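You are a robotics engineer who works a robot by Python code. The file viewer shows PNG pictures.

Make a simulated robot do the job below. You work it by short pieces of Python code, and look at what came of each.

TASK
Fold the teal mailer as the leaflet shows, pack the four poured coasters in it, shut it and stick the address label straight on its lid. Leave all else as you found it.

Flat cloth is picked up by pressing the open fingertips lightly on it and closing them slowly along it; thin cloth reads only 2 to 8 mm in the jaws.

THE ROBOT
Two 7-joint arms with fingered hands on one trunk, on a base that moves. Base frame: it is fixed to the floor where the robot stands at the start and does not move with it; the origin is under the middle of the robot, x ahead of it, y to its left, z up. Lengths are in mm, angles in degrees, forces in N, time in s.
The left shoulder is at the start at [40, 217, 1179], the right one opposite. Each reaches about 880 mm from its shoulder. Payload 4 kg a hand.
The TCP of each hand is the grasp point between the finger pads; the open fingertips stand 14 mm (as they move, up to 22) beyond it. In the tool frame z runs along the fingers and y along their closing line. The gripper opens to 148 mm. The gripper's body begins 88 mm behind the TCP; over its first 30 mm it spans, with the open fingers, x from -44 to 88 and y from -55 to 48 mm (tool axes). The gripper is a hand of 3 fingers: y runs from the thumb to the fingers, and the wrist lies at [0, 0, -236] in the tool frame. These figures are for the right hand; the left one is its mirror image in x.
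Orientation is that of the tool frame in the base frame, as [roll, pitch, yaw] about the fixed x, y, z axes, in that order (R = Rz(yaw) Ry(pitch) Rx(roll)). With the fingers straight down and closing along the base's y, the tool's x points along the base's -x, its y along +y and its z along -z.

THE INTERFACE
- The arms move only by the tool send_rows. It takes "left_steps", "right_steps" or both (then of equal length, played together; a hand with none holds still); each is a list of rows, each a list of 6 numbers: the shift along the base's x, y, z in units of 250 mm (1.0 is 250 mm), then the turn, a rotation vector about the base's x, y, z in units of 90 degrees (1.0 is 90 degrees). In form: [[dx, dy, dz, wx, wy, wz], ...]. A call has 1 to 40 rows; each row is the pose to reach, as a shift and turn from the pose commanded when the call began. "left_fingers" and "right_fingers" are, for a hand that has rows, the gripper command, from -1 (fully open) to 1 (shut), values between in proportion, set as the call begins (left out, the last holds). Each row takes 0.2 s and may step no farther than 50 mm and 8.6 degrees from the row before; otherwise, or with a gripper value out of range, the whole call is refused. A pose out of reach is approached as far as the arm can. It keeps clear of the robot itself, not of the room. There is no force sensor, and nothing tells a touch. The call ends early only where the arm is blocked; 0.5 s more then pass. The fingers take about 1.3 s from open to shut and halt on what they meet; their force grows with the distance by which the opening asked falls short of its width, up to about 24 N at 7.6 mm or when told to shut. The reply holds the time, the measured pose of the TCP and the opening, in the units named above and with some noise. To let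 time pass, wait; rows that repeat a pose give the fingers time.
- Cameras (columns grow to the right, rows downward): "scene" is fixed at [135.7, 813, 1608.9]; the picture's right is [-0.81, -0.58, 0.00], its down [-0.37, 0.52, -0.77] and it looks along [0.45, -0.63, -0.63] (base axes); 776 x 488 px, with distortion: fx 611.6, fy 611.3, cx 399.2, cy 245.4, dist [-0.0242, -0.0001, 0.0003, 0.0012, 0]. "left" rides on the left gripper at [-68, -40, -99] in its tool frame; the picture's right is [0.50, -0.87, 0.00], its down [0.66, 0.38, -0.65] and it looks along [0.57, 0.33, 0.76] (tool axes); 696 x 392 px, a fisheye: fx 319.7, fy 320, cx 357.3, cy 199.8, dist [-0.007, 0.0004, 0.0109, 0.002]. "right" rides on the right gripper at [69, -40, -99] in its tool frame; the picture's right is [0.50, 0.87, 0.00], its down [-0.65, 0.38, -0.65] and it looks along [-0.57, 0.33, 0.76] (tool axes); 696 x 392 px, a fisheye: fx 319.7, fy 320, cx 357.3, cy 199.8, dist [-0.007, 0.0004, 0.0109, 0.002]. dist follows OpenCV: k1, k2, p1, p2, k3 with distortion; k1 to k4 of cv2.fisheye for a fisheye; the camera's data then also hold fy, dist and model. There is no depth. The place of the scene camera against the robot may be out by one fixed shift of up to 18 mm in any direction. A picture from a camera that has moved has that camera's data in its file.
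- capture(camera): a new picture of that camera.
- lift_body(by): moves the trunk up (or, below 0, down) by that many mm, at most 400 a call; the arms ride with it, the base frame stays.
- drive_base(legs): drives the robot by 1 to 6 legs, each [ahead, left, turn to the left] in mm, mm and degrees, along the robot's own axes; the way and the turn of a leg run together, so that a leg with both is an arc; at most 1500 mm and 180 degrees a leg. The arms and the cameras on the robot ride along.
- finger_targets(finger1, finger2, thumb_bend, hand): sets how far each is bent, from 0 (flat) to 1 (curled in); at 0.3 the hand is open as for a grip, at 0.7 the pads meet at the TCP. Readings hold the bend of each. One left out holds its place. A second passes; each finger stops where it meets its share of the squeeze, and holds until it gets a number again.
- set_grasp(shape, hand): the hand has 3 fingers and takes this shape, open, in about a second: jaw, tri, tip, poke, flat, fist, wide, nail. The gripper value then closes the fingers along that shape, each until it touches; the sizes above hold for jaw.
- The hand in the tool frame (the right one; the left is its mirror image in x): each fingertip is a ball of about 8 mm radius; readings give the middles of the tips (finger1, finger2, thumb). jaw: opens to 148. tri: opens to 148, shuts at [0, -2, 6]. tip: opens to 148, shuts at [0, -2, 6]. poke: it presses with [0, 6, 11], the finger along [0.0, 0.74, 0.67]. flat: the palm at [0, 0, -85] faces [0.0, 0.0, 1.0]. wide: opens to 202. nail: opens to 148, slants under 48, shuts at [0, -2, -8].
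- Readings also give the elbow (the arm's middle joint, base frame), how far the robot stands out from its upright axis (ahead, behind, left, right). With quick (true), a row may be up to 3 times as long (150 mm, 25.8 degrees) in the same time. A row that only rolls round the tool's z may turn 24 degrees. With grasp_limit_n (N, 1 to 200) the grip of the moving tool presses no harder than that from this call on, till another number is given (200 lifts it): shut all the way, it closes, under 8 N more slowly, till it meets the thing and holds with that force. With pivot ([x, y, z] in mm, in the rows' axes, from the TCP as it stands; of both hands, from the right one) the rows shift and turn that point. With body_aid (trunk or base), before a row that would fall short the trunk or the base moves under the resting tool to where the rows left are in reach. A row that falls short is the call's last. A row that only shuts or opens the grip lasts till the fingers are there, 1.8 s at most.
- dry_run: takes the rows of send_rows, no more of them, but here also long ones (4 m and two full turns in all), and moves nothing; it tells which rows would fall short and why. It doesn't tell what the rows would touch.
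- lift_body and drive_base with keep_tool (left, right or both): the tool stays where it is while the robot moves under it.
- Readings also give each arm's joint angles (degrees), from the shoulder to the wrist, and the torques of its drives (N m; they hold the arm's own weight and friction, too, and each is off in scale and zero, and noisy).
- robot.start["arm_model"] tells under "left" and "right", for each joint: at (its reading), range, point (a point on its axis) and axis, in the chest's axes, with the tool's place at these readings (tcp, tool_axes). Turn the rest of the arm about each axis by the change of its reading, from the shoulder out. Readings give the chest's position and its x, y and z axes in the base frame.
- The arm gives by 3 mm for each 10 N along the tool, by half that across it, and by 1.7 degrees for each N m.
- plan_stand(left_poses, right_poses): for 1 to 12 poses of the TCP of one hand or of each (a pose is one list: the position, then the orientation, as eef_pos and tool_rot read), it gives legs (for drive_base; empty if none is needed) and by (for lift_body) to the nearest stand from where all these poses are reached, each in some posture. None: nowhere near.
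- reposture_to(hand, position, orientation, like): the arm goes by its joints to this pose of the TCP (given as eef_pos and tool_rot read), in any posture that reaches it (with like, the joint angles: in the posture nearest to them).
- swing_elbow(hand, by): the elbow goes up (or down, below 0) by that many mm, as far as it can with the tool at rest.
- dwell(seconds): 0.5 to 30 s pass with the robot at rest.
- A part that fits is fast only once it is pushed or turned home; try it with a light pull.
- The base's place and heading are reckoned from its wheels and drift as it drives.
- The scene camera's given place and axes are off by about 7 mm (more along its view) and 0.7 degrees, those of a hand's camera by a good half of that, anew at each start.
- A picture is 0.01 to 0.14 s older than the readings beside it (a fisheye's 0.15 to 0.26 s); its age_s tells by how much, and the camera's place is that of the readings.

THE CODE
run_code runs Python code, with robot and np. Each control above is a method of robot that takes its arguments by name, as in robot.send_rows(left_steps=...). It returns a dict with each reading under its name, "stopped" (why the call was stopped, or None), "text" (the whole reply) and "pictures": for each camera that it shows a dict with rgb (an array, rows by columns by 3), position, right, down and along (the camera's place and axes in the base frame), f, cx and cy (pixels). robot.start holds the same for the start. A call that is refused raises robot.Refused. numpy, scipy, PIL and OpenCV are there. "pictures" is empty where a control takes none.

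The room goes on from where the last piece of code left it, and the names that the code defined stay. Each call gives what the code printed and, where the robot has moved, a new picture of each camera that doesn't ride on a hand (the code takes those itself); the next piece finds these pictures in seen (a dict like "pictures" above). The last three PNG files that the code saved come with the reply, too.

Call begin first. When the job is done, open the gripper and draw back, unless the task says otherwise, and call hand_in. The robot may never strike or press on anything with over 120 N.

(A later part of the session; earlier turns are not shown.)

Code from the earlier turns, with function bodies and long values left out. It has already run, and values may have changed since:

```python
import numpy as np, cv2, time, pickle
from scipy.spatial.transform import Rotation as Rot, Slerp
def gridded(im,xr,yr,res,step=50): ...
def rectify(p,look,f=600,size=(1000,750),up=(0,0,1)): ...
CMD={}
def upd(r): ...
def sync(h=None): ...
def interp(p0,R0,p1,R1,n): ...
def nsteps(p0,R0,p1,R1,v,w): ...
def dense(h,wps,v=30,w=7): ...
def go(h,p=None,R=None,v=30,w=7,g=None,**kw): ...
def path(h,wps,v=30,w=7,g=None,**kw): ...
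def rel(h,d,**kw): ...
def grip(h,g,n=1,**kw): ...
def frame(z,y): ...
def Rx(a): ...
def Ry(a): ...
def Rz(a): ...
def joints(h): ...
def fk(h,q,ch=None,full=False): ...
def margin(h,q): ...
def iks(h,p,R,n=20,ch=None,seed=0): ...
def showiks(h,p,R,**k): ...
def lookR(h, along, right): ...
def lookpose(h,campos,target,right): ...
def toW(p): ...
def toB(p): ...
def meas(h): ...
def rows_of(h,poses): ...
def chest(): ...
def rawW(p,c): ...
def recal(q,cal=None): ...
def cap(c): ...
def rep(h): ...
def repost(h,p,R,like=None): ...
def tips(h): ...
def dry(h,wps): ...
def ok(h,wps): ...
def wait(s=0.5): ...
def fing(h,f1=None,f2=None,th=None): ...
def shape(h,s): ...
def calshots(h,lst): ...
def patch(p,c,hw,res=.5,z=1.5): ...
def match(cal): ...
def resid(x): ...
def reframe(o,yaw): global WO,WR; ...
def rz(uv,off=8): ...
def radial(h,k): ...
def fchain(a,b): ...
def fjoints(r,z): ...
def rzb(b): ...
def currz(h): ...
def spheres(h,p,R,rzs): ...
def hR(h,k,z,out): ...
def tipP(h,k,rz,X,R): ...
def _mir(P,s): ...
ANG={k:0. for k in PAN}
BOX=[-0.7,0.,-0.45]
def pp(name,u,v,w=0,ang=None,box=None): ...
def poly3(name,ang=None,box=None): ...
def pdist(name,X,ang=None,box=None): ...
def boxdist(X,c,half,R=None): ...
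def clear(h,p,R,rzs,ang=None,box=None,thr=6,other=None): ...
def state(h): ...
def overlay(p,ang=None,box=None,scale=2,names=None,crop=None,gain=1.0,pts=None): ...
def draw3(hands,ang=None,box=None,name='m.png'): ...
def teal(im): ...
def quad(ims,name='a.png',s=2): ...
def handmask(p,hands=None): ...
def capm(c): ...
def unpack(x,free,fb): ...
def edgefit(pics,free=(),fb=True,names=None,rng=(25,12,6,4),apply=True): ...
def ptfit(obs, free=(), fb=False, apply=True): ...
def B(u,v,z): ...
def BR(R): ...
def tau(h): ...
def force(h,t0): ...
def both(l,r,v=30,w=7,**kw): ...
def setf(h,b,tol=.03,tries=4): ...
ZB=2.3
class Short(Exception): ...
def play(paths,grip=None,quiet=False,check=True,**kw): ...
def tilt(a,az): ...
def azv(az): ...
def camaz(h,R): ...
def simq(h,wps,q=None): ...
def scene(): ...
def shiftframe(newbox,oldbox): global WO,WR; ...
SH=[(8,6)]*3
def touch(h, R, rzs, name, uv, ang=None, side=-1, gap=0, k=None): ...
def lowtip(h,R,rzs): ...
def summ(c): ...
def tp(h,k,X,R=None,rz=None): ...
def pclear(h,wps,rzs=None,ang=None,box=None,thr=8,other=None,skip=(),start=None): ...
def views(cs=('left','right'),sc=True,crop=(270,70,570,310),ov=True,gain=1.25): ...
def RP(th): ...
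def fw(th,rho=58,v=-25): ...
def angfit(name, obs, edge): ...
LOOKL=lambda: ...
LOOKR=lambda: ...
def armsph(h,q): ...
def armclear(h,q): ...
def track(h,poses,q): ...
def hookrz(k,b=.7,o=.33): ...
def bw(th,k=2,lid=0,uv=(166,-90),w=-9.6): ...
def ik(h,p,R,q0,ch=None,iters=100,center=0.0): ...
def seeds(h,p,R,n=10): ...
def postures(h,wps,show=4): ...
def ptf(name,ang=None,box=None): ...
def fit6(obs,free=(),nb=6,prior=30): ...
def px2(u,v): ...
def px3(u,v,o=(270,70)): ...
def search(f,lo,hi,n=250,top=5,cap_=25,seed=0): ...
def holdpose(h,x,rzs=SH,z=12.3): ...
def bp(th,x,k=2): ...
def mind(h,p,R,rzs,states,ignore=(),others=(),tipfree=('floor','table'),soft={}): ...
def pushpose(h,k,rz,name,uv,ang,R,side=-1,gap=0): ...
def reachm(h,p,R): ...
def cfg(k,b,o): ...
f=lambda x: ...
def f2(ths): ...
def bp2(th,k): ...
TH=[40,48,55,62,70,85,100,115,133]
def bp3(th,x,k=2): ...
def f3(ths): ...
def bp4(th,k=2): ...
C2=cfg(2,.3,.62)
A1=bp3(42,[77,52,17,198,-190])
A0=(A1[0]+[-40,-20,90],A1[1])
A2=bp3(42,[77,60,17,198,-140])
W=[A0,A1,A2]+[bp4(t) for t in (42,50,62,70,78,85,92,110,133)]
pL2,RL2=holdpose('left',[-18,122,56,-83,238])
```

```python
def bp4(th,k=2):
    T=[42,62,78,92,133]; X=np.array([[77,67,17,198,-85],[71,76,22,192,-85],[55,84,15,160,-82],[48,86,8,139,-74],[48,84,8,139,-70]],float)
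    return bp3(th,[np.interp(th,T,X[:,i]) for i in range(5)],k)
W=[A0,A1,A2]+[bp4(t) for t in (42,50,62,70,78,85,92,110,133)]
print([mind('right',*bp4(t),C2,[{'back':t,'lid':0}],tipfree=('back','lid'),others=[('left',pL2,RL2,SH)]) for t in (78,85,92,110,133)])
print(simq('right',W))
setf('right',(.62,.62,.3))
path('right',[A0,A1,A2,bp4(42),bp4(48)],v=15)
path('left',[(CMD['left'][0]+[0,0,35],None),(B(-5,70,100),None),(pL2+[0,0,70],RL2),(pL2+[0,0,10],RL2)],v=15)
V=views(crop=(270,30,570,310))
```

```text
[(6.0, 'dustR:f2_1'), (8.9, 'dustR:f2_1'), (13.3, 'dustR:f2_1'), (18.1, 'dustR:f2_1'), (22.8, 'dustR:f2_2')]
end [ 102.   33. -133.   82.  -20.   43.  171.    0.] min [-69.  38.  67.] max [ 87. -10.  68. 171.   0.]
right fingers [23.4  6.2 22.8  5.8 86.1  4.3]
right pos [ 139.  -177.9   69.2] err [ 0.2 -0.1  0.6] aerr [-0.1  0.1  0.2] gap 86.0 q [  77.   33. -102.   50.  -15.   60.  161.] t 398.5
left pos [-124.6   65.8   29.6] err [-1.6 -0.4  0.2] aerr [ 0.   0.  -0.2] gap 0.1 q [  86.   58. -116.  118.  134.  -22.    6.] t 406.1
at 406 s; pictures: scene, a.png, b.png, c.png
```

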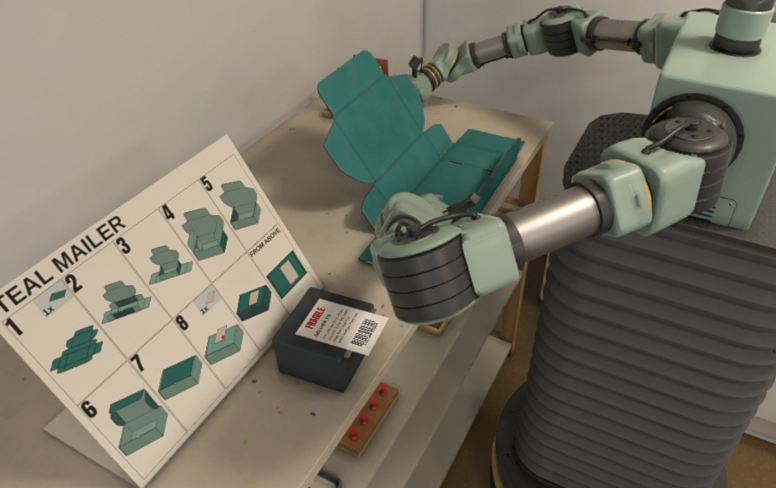

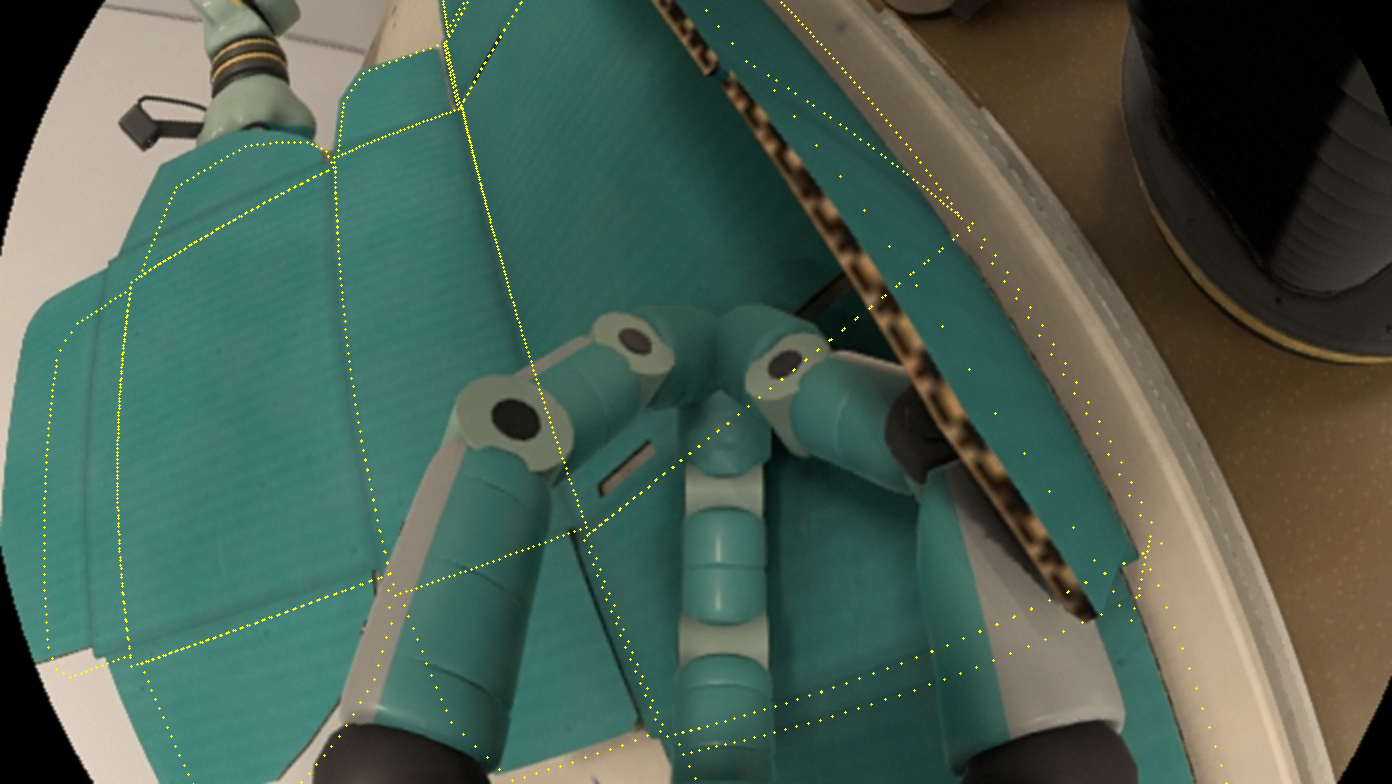

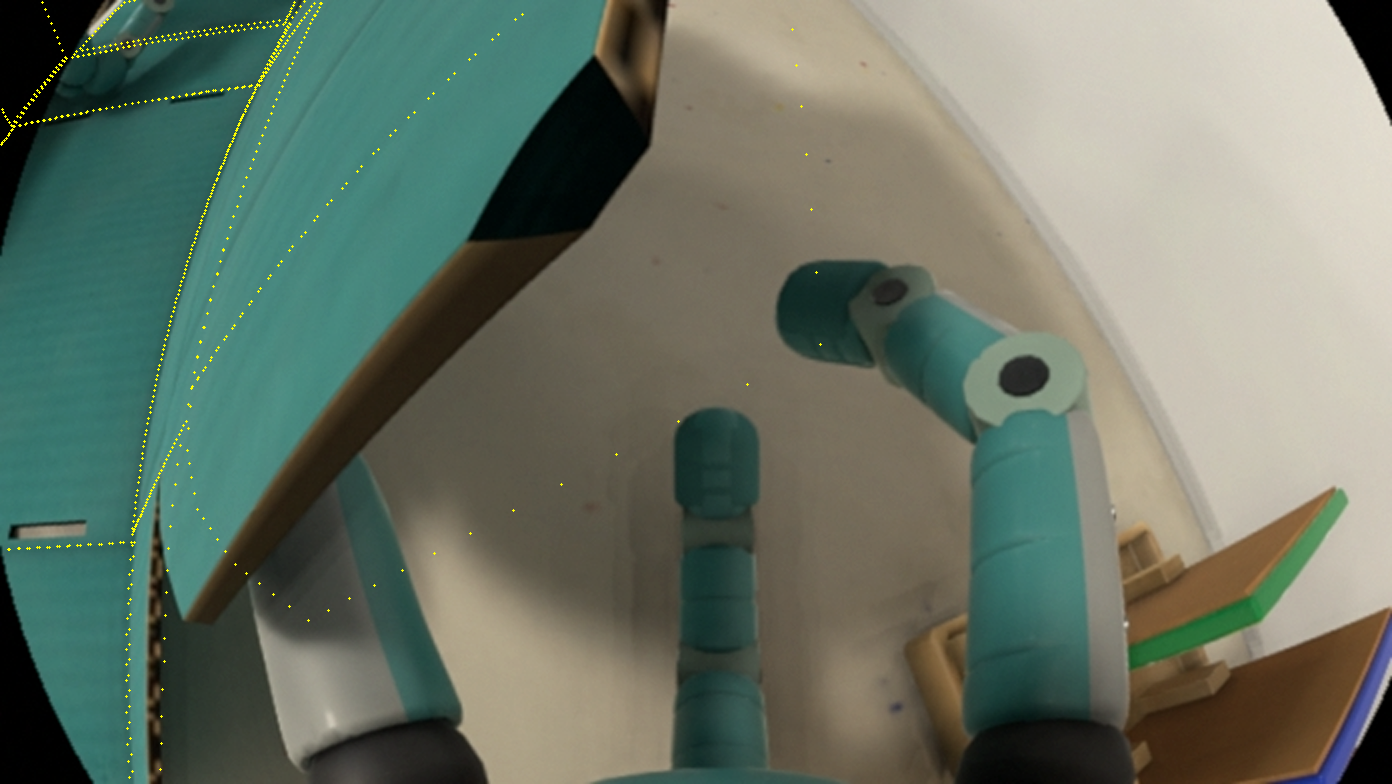

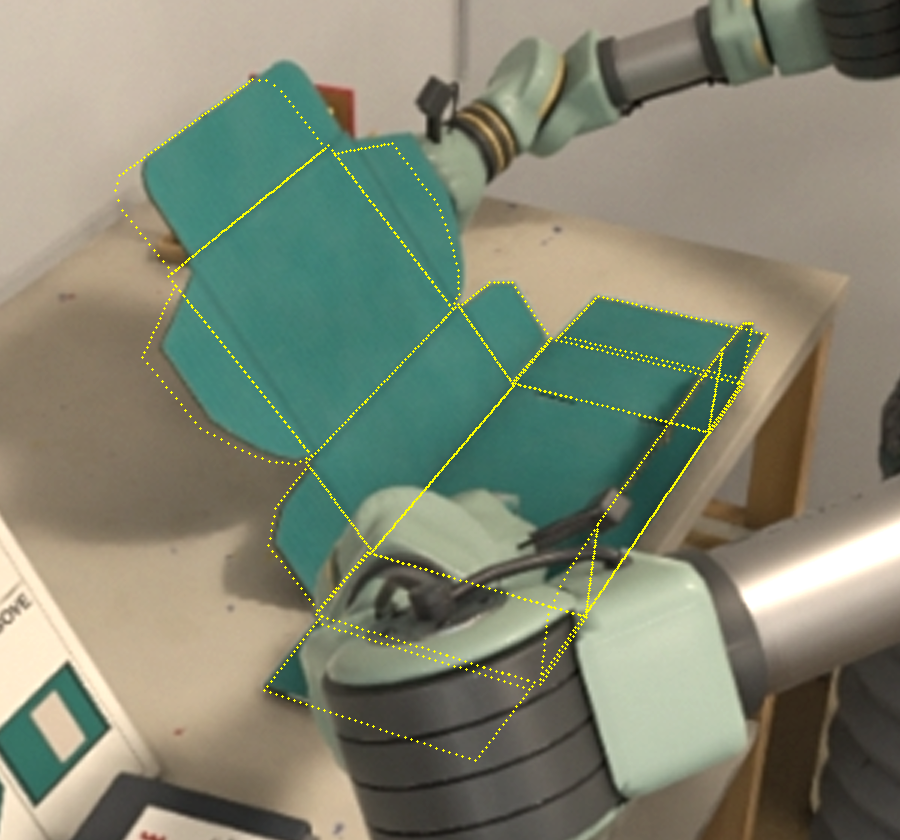

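```python
pL2=pL2+[7,0,0]
go('left',pL2+[0,0,6],v=5,quiet=True); tl=tau('left'); go('left',pL2+[0,0,-13],v=3); print(force('left',tl),np.array(currz('left')).ravel())
for rl in (-15,8,25):
    print(rl,simq('right',[bp4(62),bp4(78),bp3(92,[48,86,rl,139,-74]),bp3(133,[48,84,rl,139,-70])]),[mind('right',*bp3(t,[48,86,rl,139,-74]),C2,[{'back':t,'lid':0}],tipfree=('back','lid')) for t in (92,133)])
```

```text
left pos [-116.    65.6   17. ] err [-0.  -0.6 10.6] aerr [-0.3 -0.8 -0.1] gap 0.1 q [  82.   58. -112.  115.  135.  -22.    3.] t 408.5
[-2.7  0.4 24.8] [6.8 6.1 5.5 5.7 4.6 4.4]
-15 end [  98.   36. -119.   84.  -40.   45.  165.    0.] min [-40.  45. 156.] max [ 84. -19.  66. 170.   0.] [(4.1, 'lid:cam'), (22.7, 'dustR:f2_2')]
8 end [ 101.   33. -133.   81.  -20.   43.  170.    0.] min [-32.  43. 166.] max [ 81. -19.  66. 171.   0.] [(13.3, 'dustR:f2_1'), (21.0, 'dustR:f2_2')]
25 end [ 105.   30. -145.   81.   -1.   43.  171.    0.] min [-30.  43. 166.] max [ 81.  -1.  66. 171.   0.] [(11.2, 'dustR:f2_1'), (5.2, 'table:f1_2')]
at 409 s; pictures: scene
```

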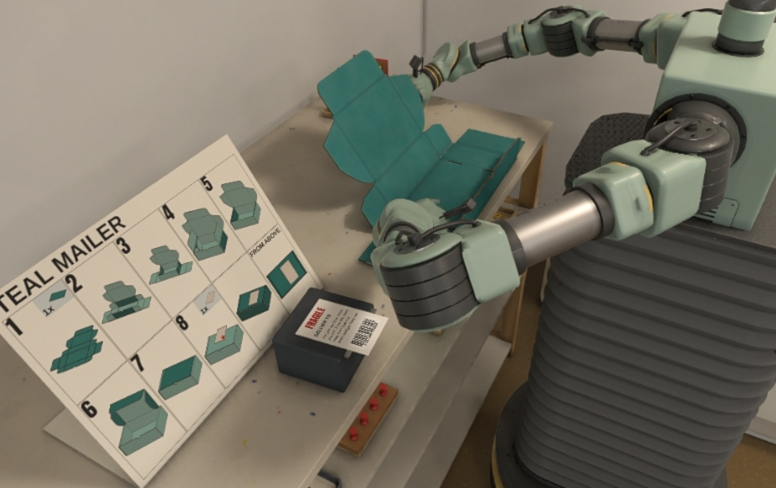

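```python
def bp4(th,k=2):
    T=[42,62,78,92,110,140]; X=np.array([[77,67,17,198,-85],[71,76,20,192,-85],[55,84,10,160,-82],[48,86,0,139,-72],[48,84,-10,139,-66],[48,84,-15,139,-60]],float)
    return bp3(th,[np.interp(th,T,X[:,i]) for i in range(5)],k)
path('right',[bp4(t) for t in range(52,93,4)],v=8,w=4); print(currz('right'))
ANG['back']=88; ANG['lid']=0
V=views(crop=(270,30,570,310))
```

```text
right pos [  67.6 -135.5   73.6] err [-1.1 -0.1  1.4] aerr [-0.2 -0.4 -0. ] gap 91.5 q [  96.   30. -120.   68.  -36.   57.  168.] t 413.0
[(23.37, 6.2), (22.8004, 5.8), (93.4, 1.3)]
at 413 s; pictures: scene, a.png, b.png, c.png
```

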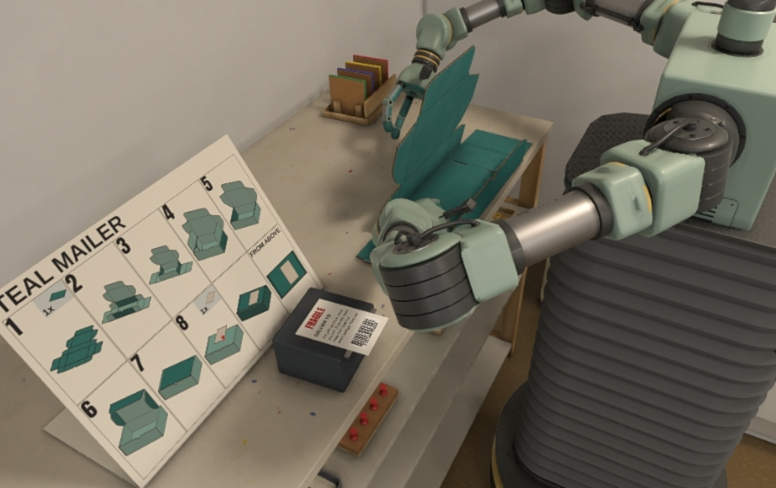

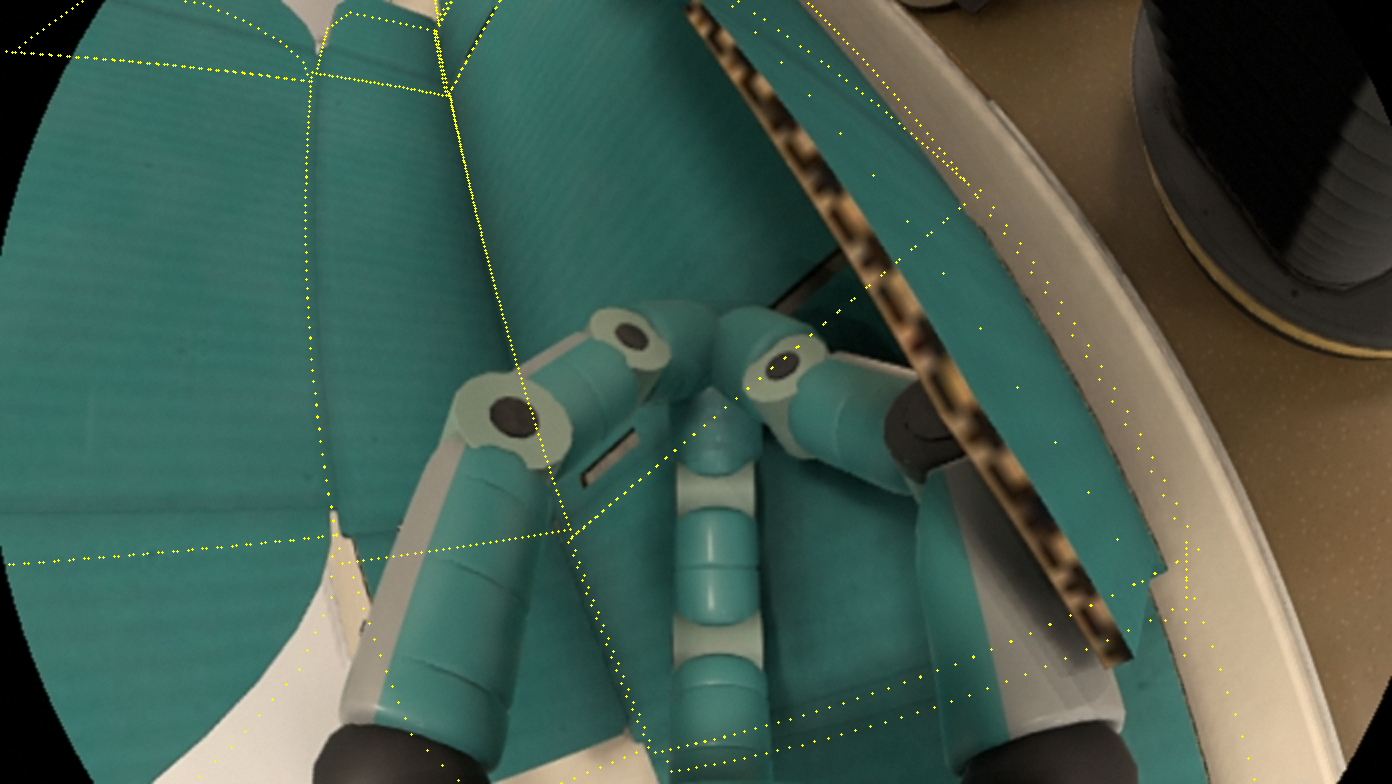

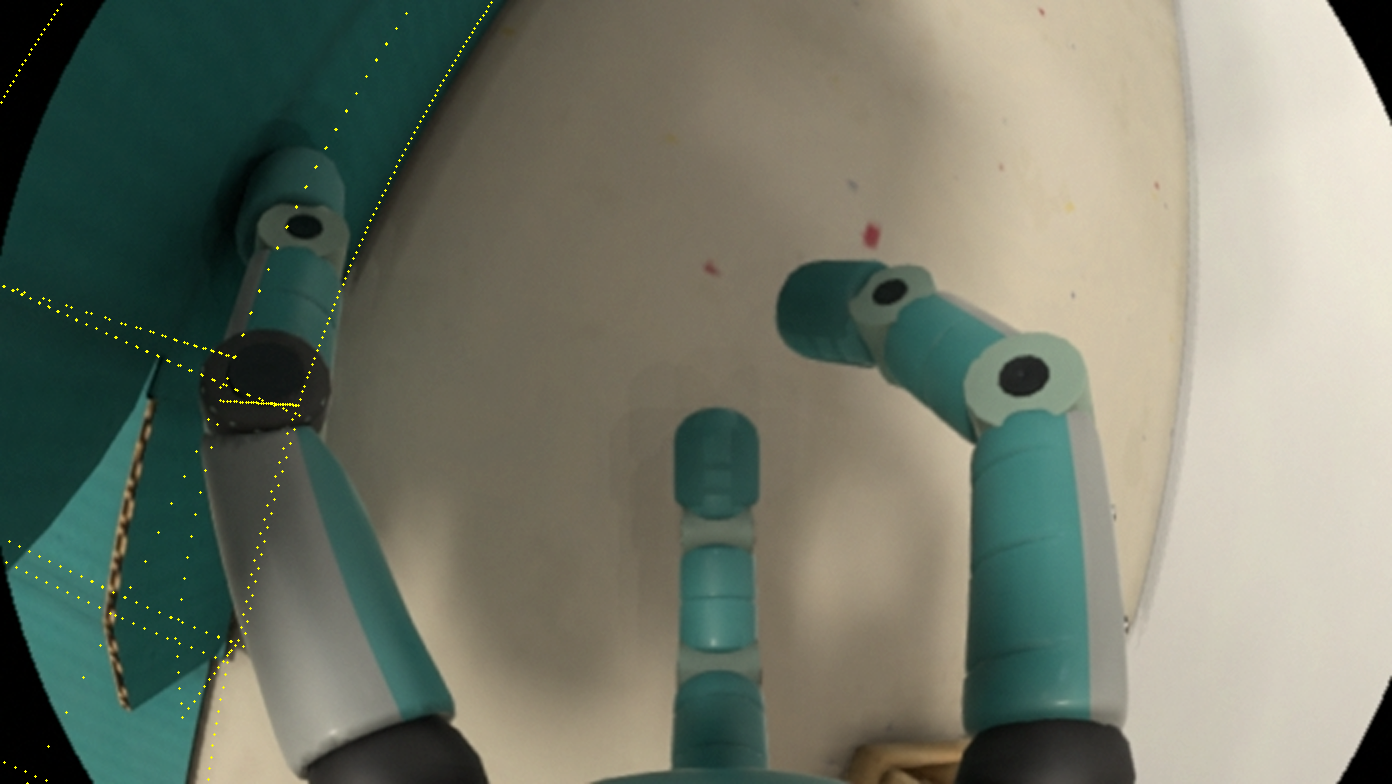

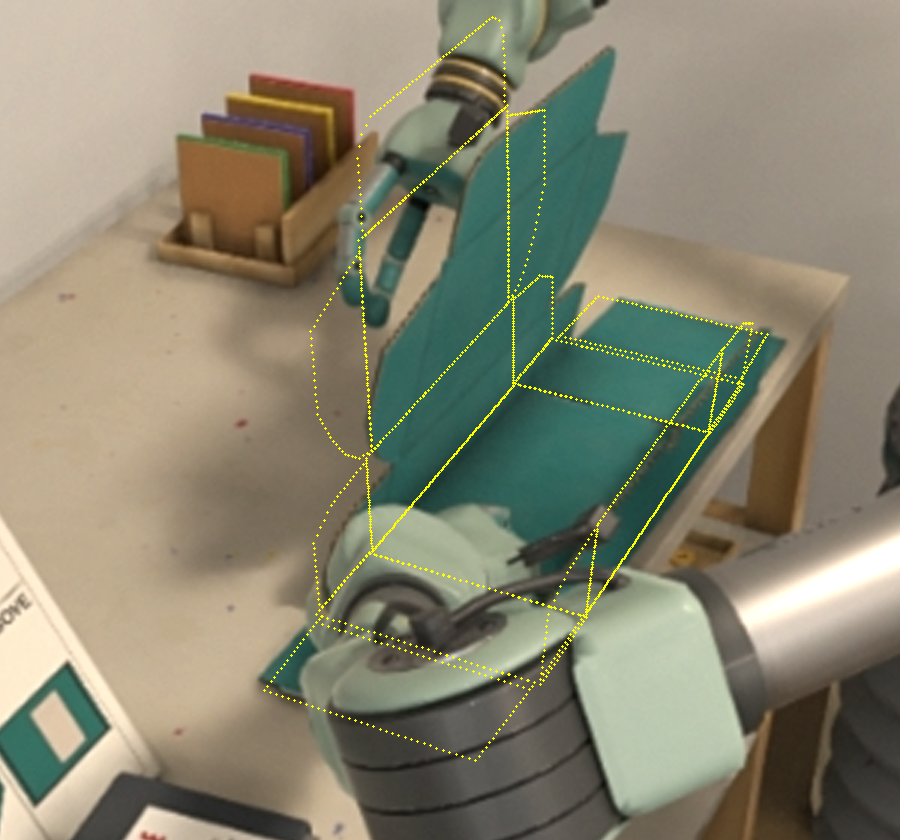

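```python
s_,r_,l_=V['scene'],V['right'],V['left']; o3=(270,30)
obs=[(s_,px3(613,301,o3),'inR',(70.5,-268)),(s_,px3(786,338,o3),'inR',(-70.5,-268)),(s_,px3(260,680,o3),'inL',(70.5,268)),(s_,px3(627,133,o3),'dustR',(270,-170)),(s_,px3(610,48,o3),'tuck',(360,-96)),(s_,px3(583,284,o3),'beR',(131,-187.5)),(s_,px3(390,461,o3),'back',(150,110)),(l_,px2(333,513),'back',(150,108)),(l_,px2(318,50),'back',(150,-108)),(r_,px2(157,365),'back',(150,-108))]
an,bx=fit6(obs,['back','lid'],nb=3)
print(tips('right')[2])
```

```text
box [-101.5  -59.7   -1.9] {'back': 92.3, 'lid': 13.1} res [ 1.8 -1.3 -0.1  0.4 -0.4  0.4 -3.4 -2.   0.8  0.2 -2.6 -1.9 -3.  -3.3  1.3 -0.8  1.1 -0.9  0.4 -0.4]
[ -25.6 -131.5   69.1]
at 413 s; pictures: none, as the robot has not moved
```

```python
BOX[:]=bx
def bp5(th,uf=130,rz=None):
    x=[48,85,np.interp(th,[92,140],[0,-15])]
    R=BR(hR('right',2,tilt(x[0],x[1]),Rot.from_rotvec(tilt(x[0],x[1])*np.radians(x[2])).apply([-1,0,0])))
    return pushpose('right',2,rzb(.3) if rz is None else rz,'back',(uf,-66),{'back':th},R)
path('right',[bp5(85,135),bp5(85,128)],v=5,w=4); print(currz('right'))
path('right',[bp5(t) for t in range(90,121,5)],v=6,w=4); print(currz('right'),tips('right')[2])
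ANG['back']=118; ANG['lid']=0
V=views(crop=(270,30,570,310))
```

```text
right pos [  67.  -138.8   62.4] err [-0.6  1.1  1.8] aerr [0.  0.  0.1] gap 76.9 q [  95.   32. -120.   71.  -36.   51.  171.] t 414.4
[(23.37, 6.2), (22.8004, 5.8), (78.3, 8.7)]
right pos [  35.1 -131.8   72.3] err [ 0.8 -1.5  2. ] aerr [-0.5 -0.2 -0. ] gap 73.4 q [  98.   36. -121.   83.  -38.   44.  171.] t 416.2
[(23.37, 6.2), (22.8004, 5.8), (73.9, 10.3)] [ -36.9 -125.6   53.9]
at 416 s; pictures: scene, a.png, b.png, c.png
```

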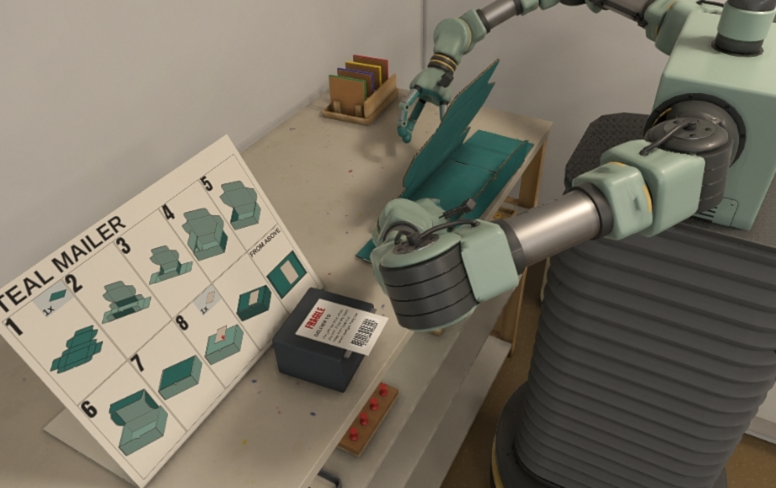

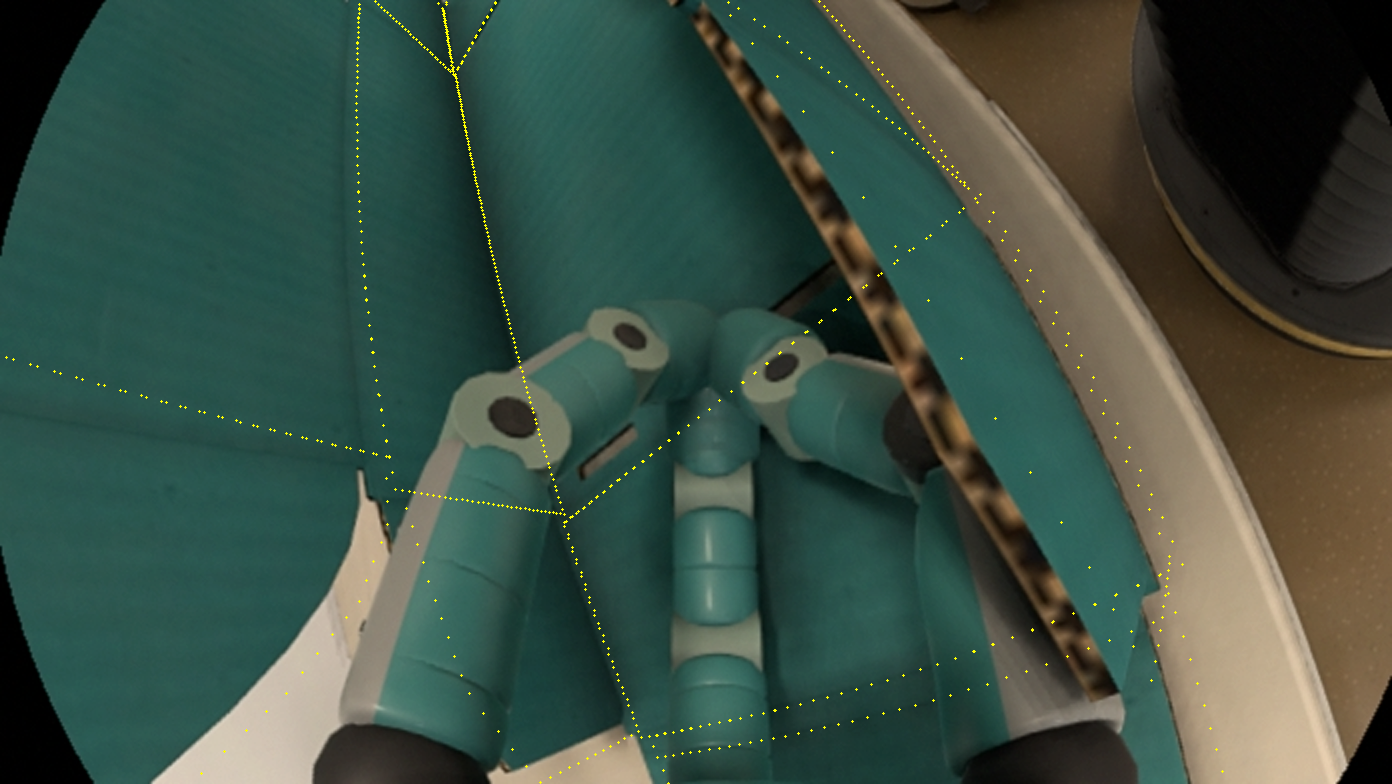

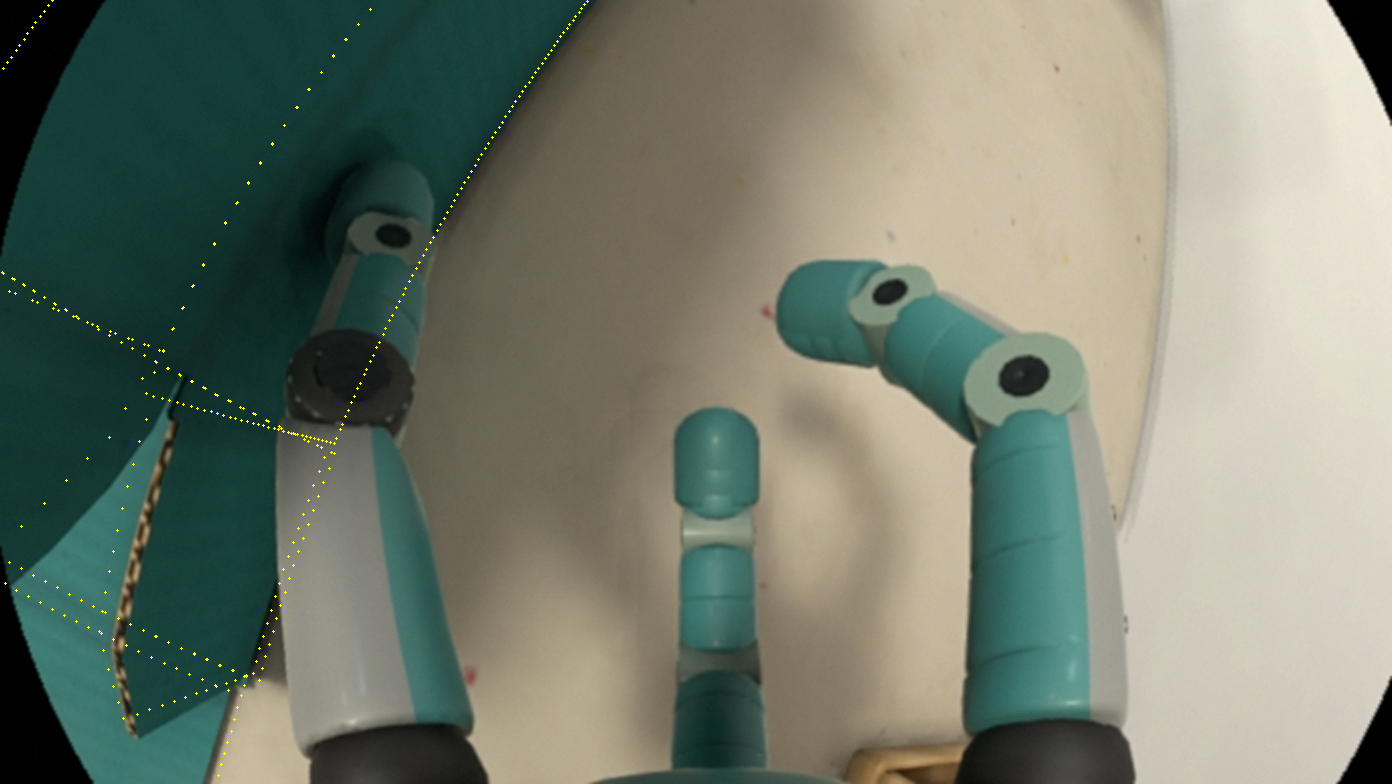

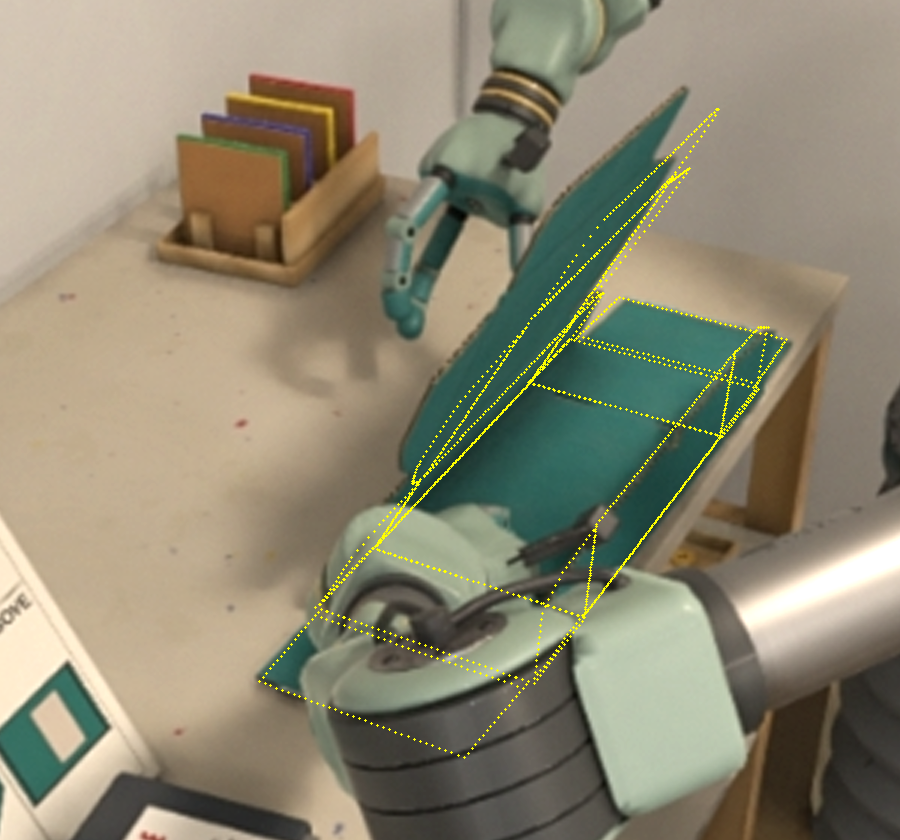

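```python
def boxl(X): return Rz(-BOX[2]).apply(np.array(X)-[BOX[0],BOX[1],0])
def backang():
    X=boxl(tips('right')[2]); du,dz=X[0]-76.3,X[2]-ZB
    return np.degrees(np.arctan2(dz,du)+np.arcsin(9.5/np.hypot(du,dz)))
th=120
while backang()<129 and th<152:
    th+=4; go('right',*bp5(th),v=6,quiet=True); print(th,backang().round(1),currz('right')[2])
ANG['back']=backang(); ANG['lid']=3
V=views(crop=(270,30,570,310))
```

```text
124 115.6 (73.9, 10.3)
128 119.8 (73.9, 10.3)
132 125.0 (73.9, 10.3)
136 127.7 (73.9, 10.3)
140 132.9 (73.8, 10.8)
at 420 s; pictures: scene, a.png, b.png, c.png
```

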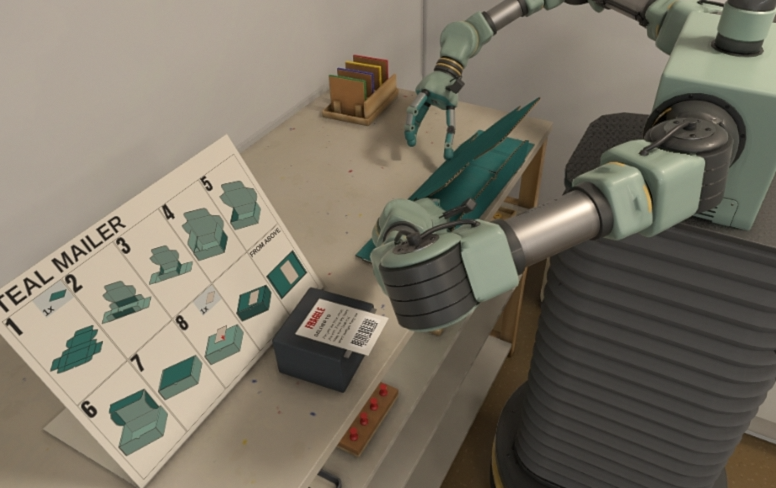

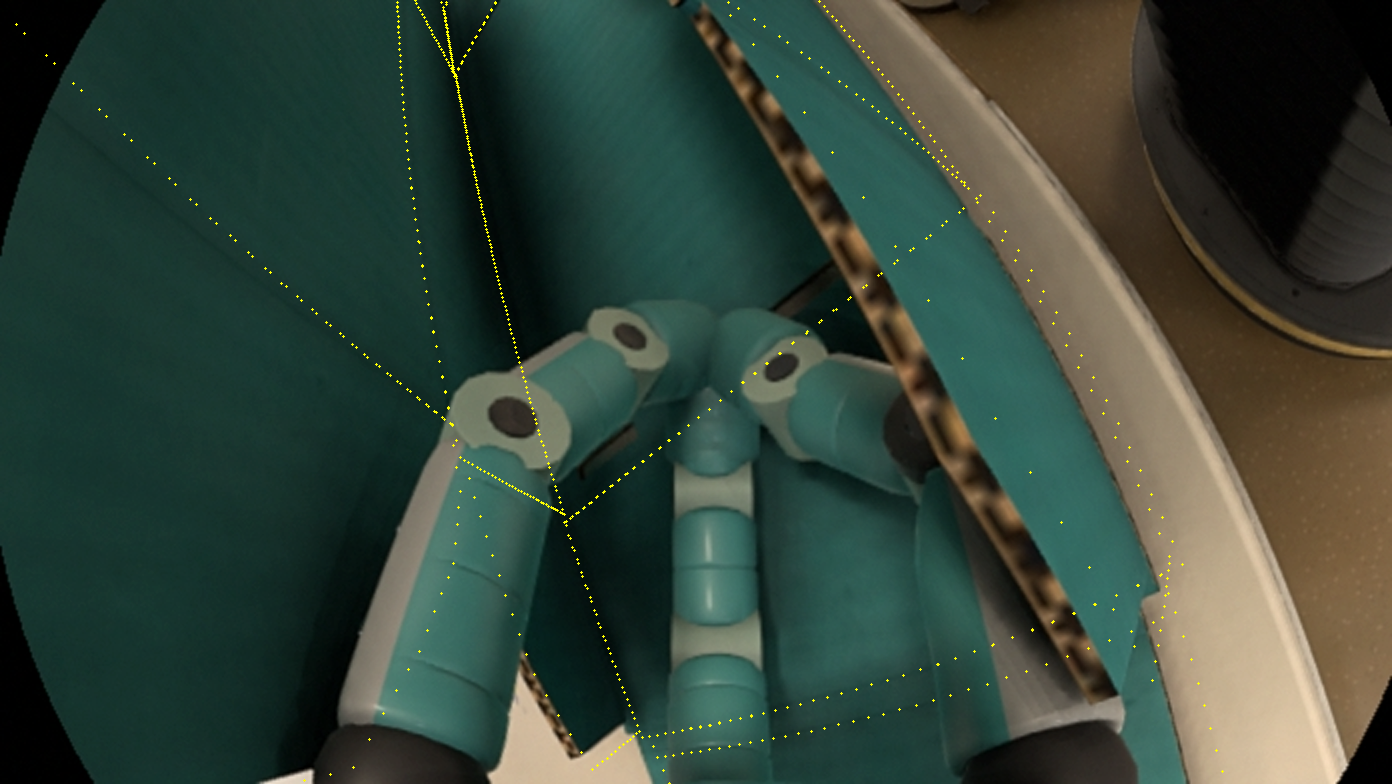

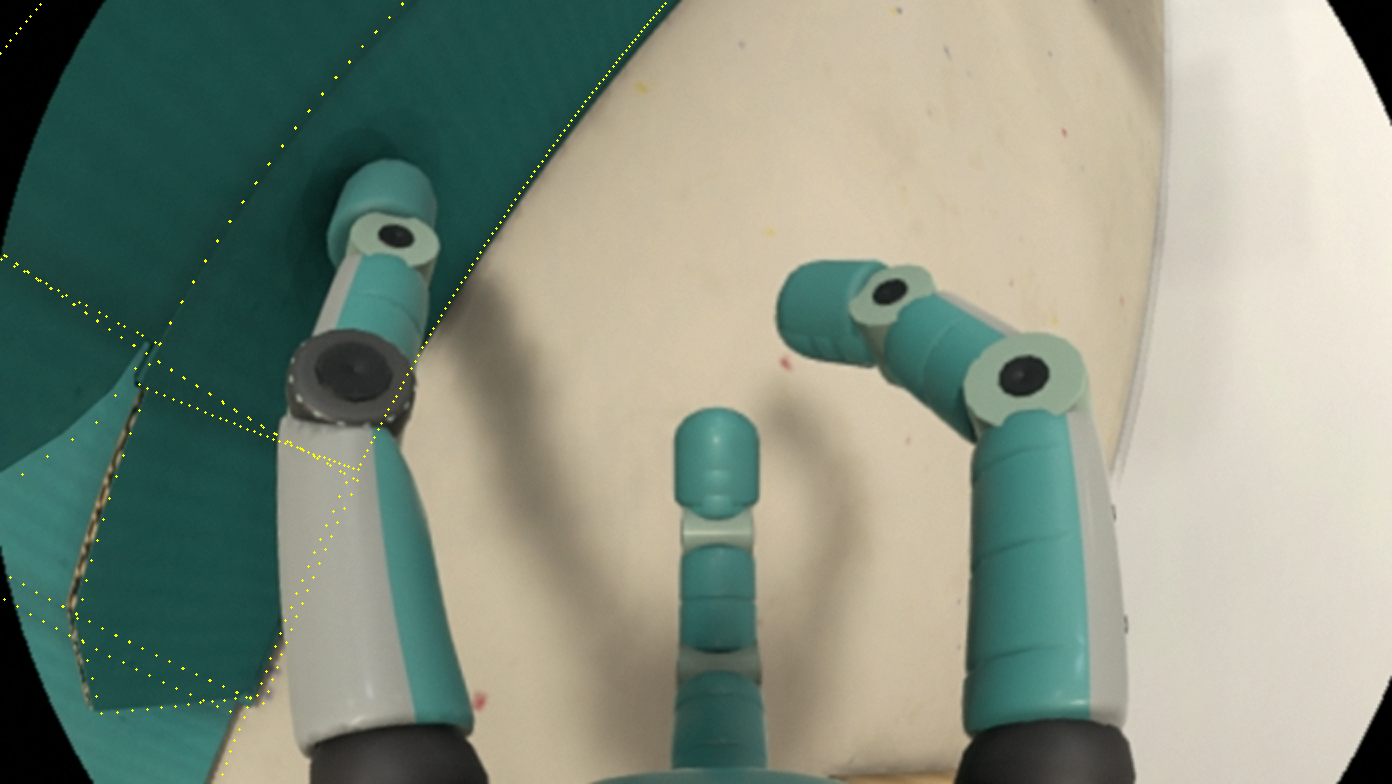

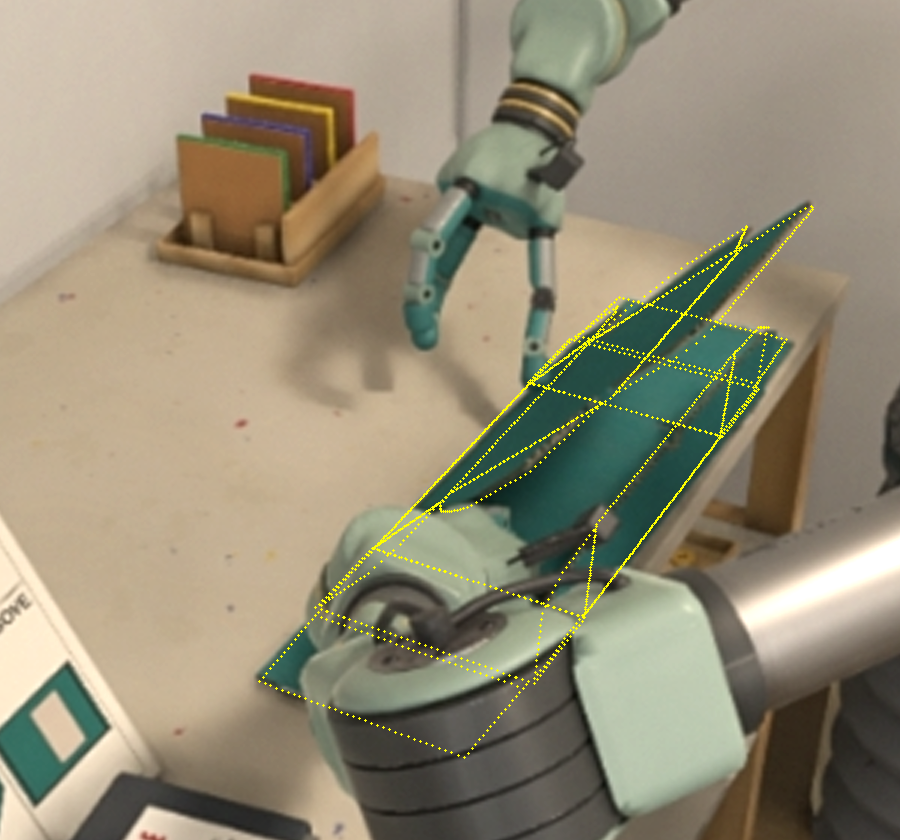

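```python
path('right',[bp5(t) for t in range(135,69,-5)],v=8,w=4)
ANG['back']=90; ANG['lid']=0
V=views(crop=(270,30,570,310))
```

```text
right pos [  78.8 -139.6   57.6] err [-2.1  0.7  0.5] aerr [-0.5 -0.2  0.1] gap 78.5 q [  94.   30. -120.   66.  -35.   54.  169.] t 423.6
at 424 s; pictures: scene, a.png, b.png, c.png
```

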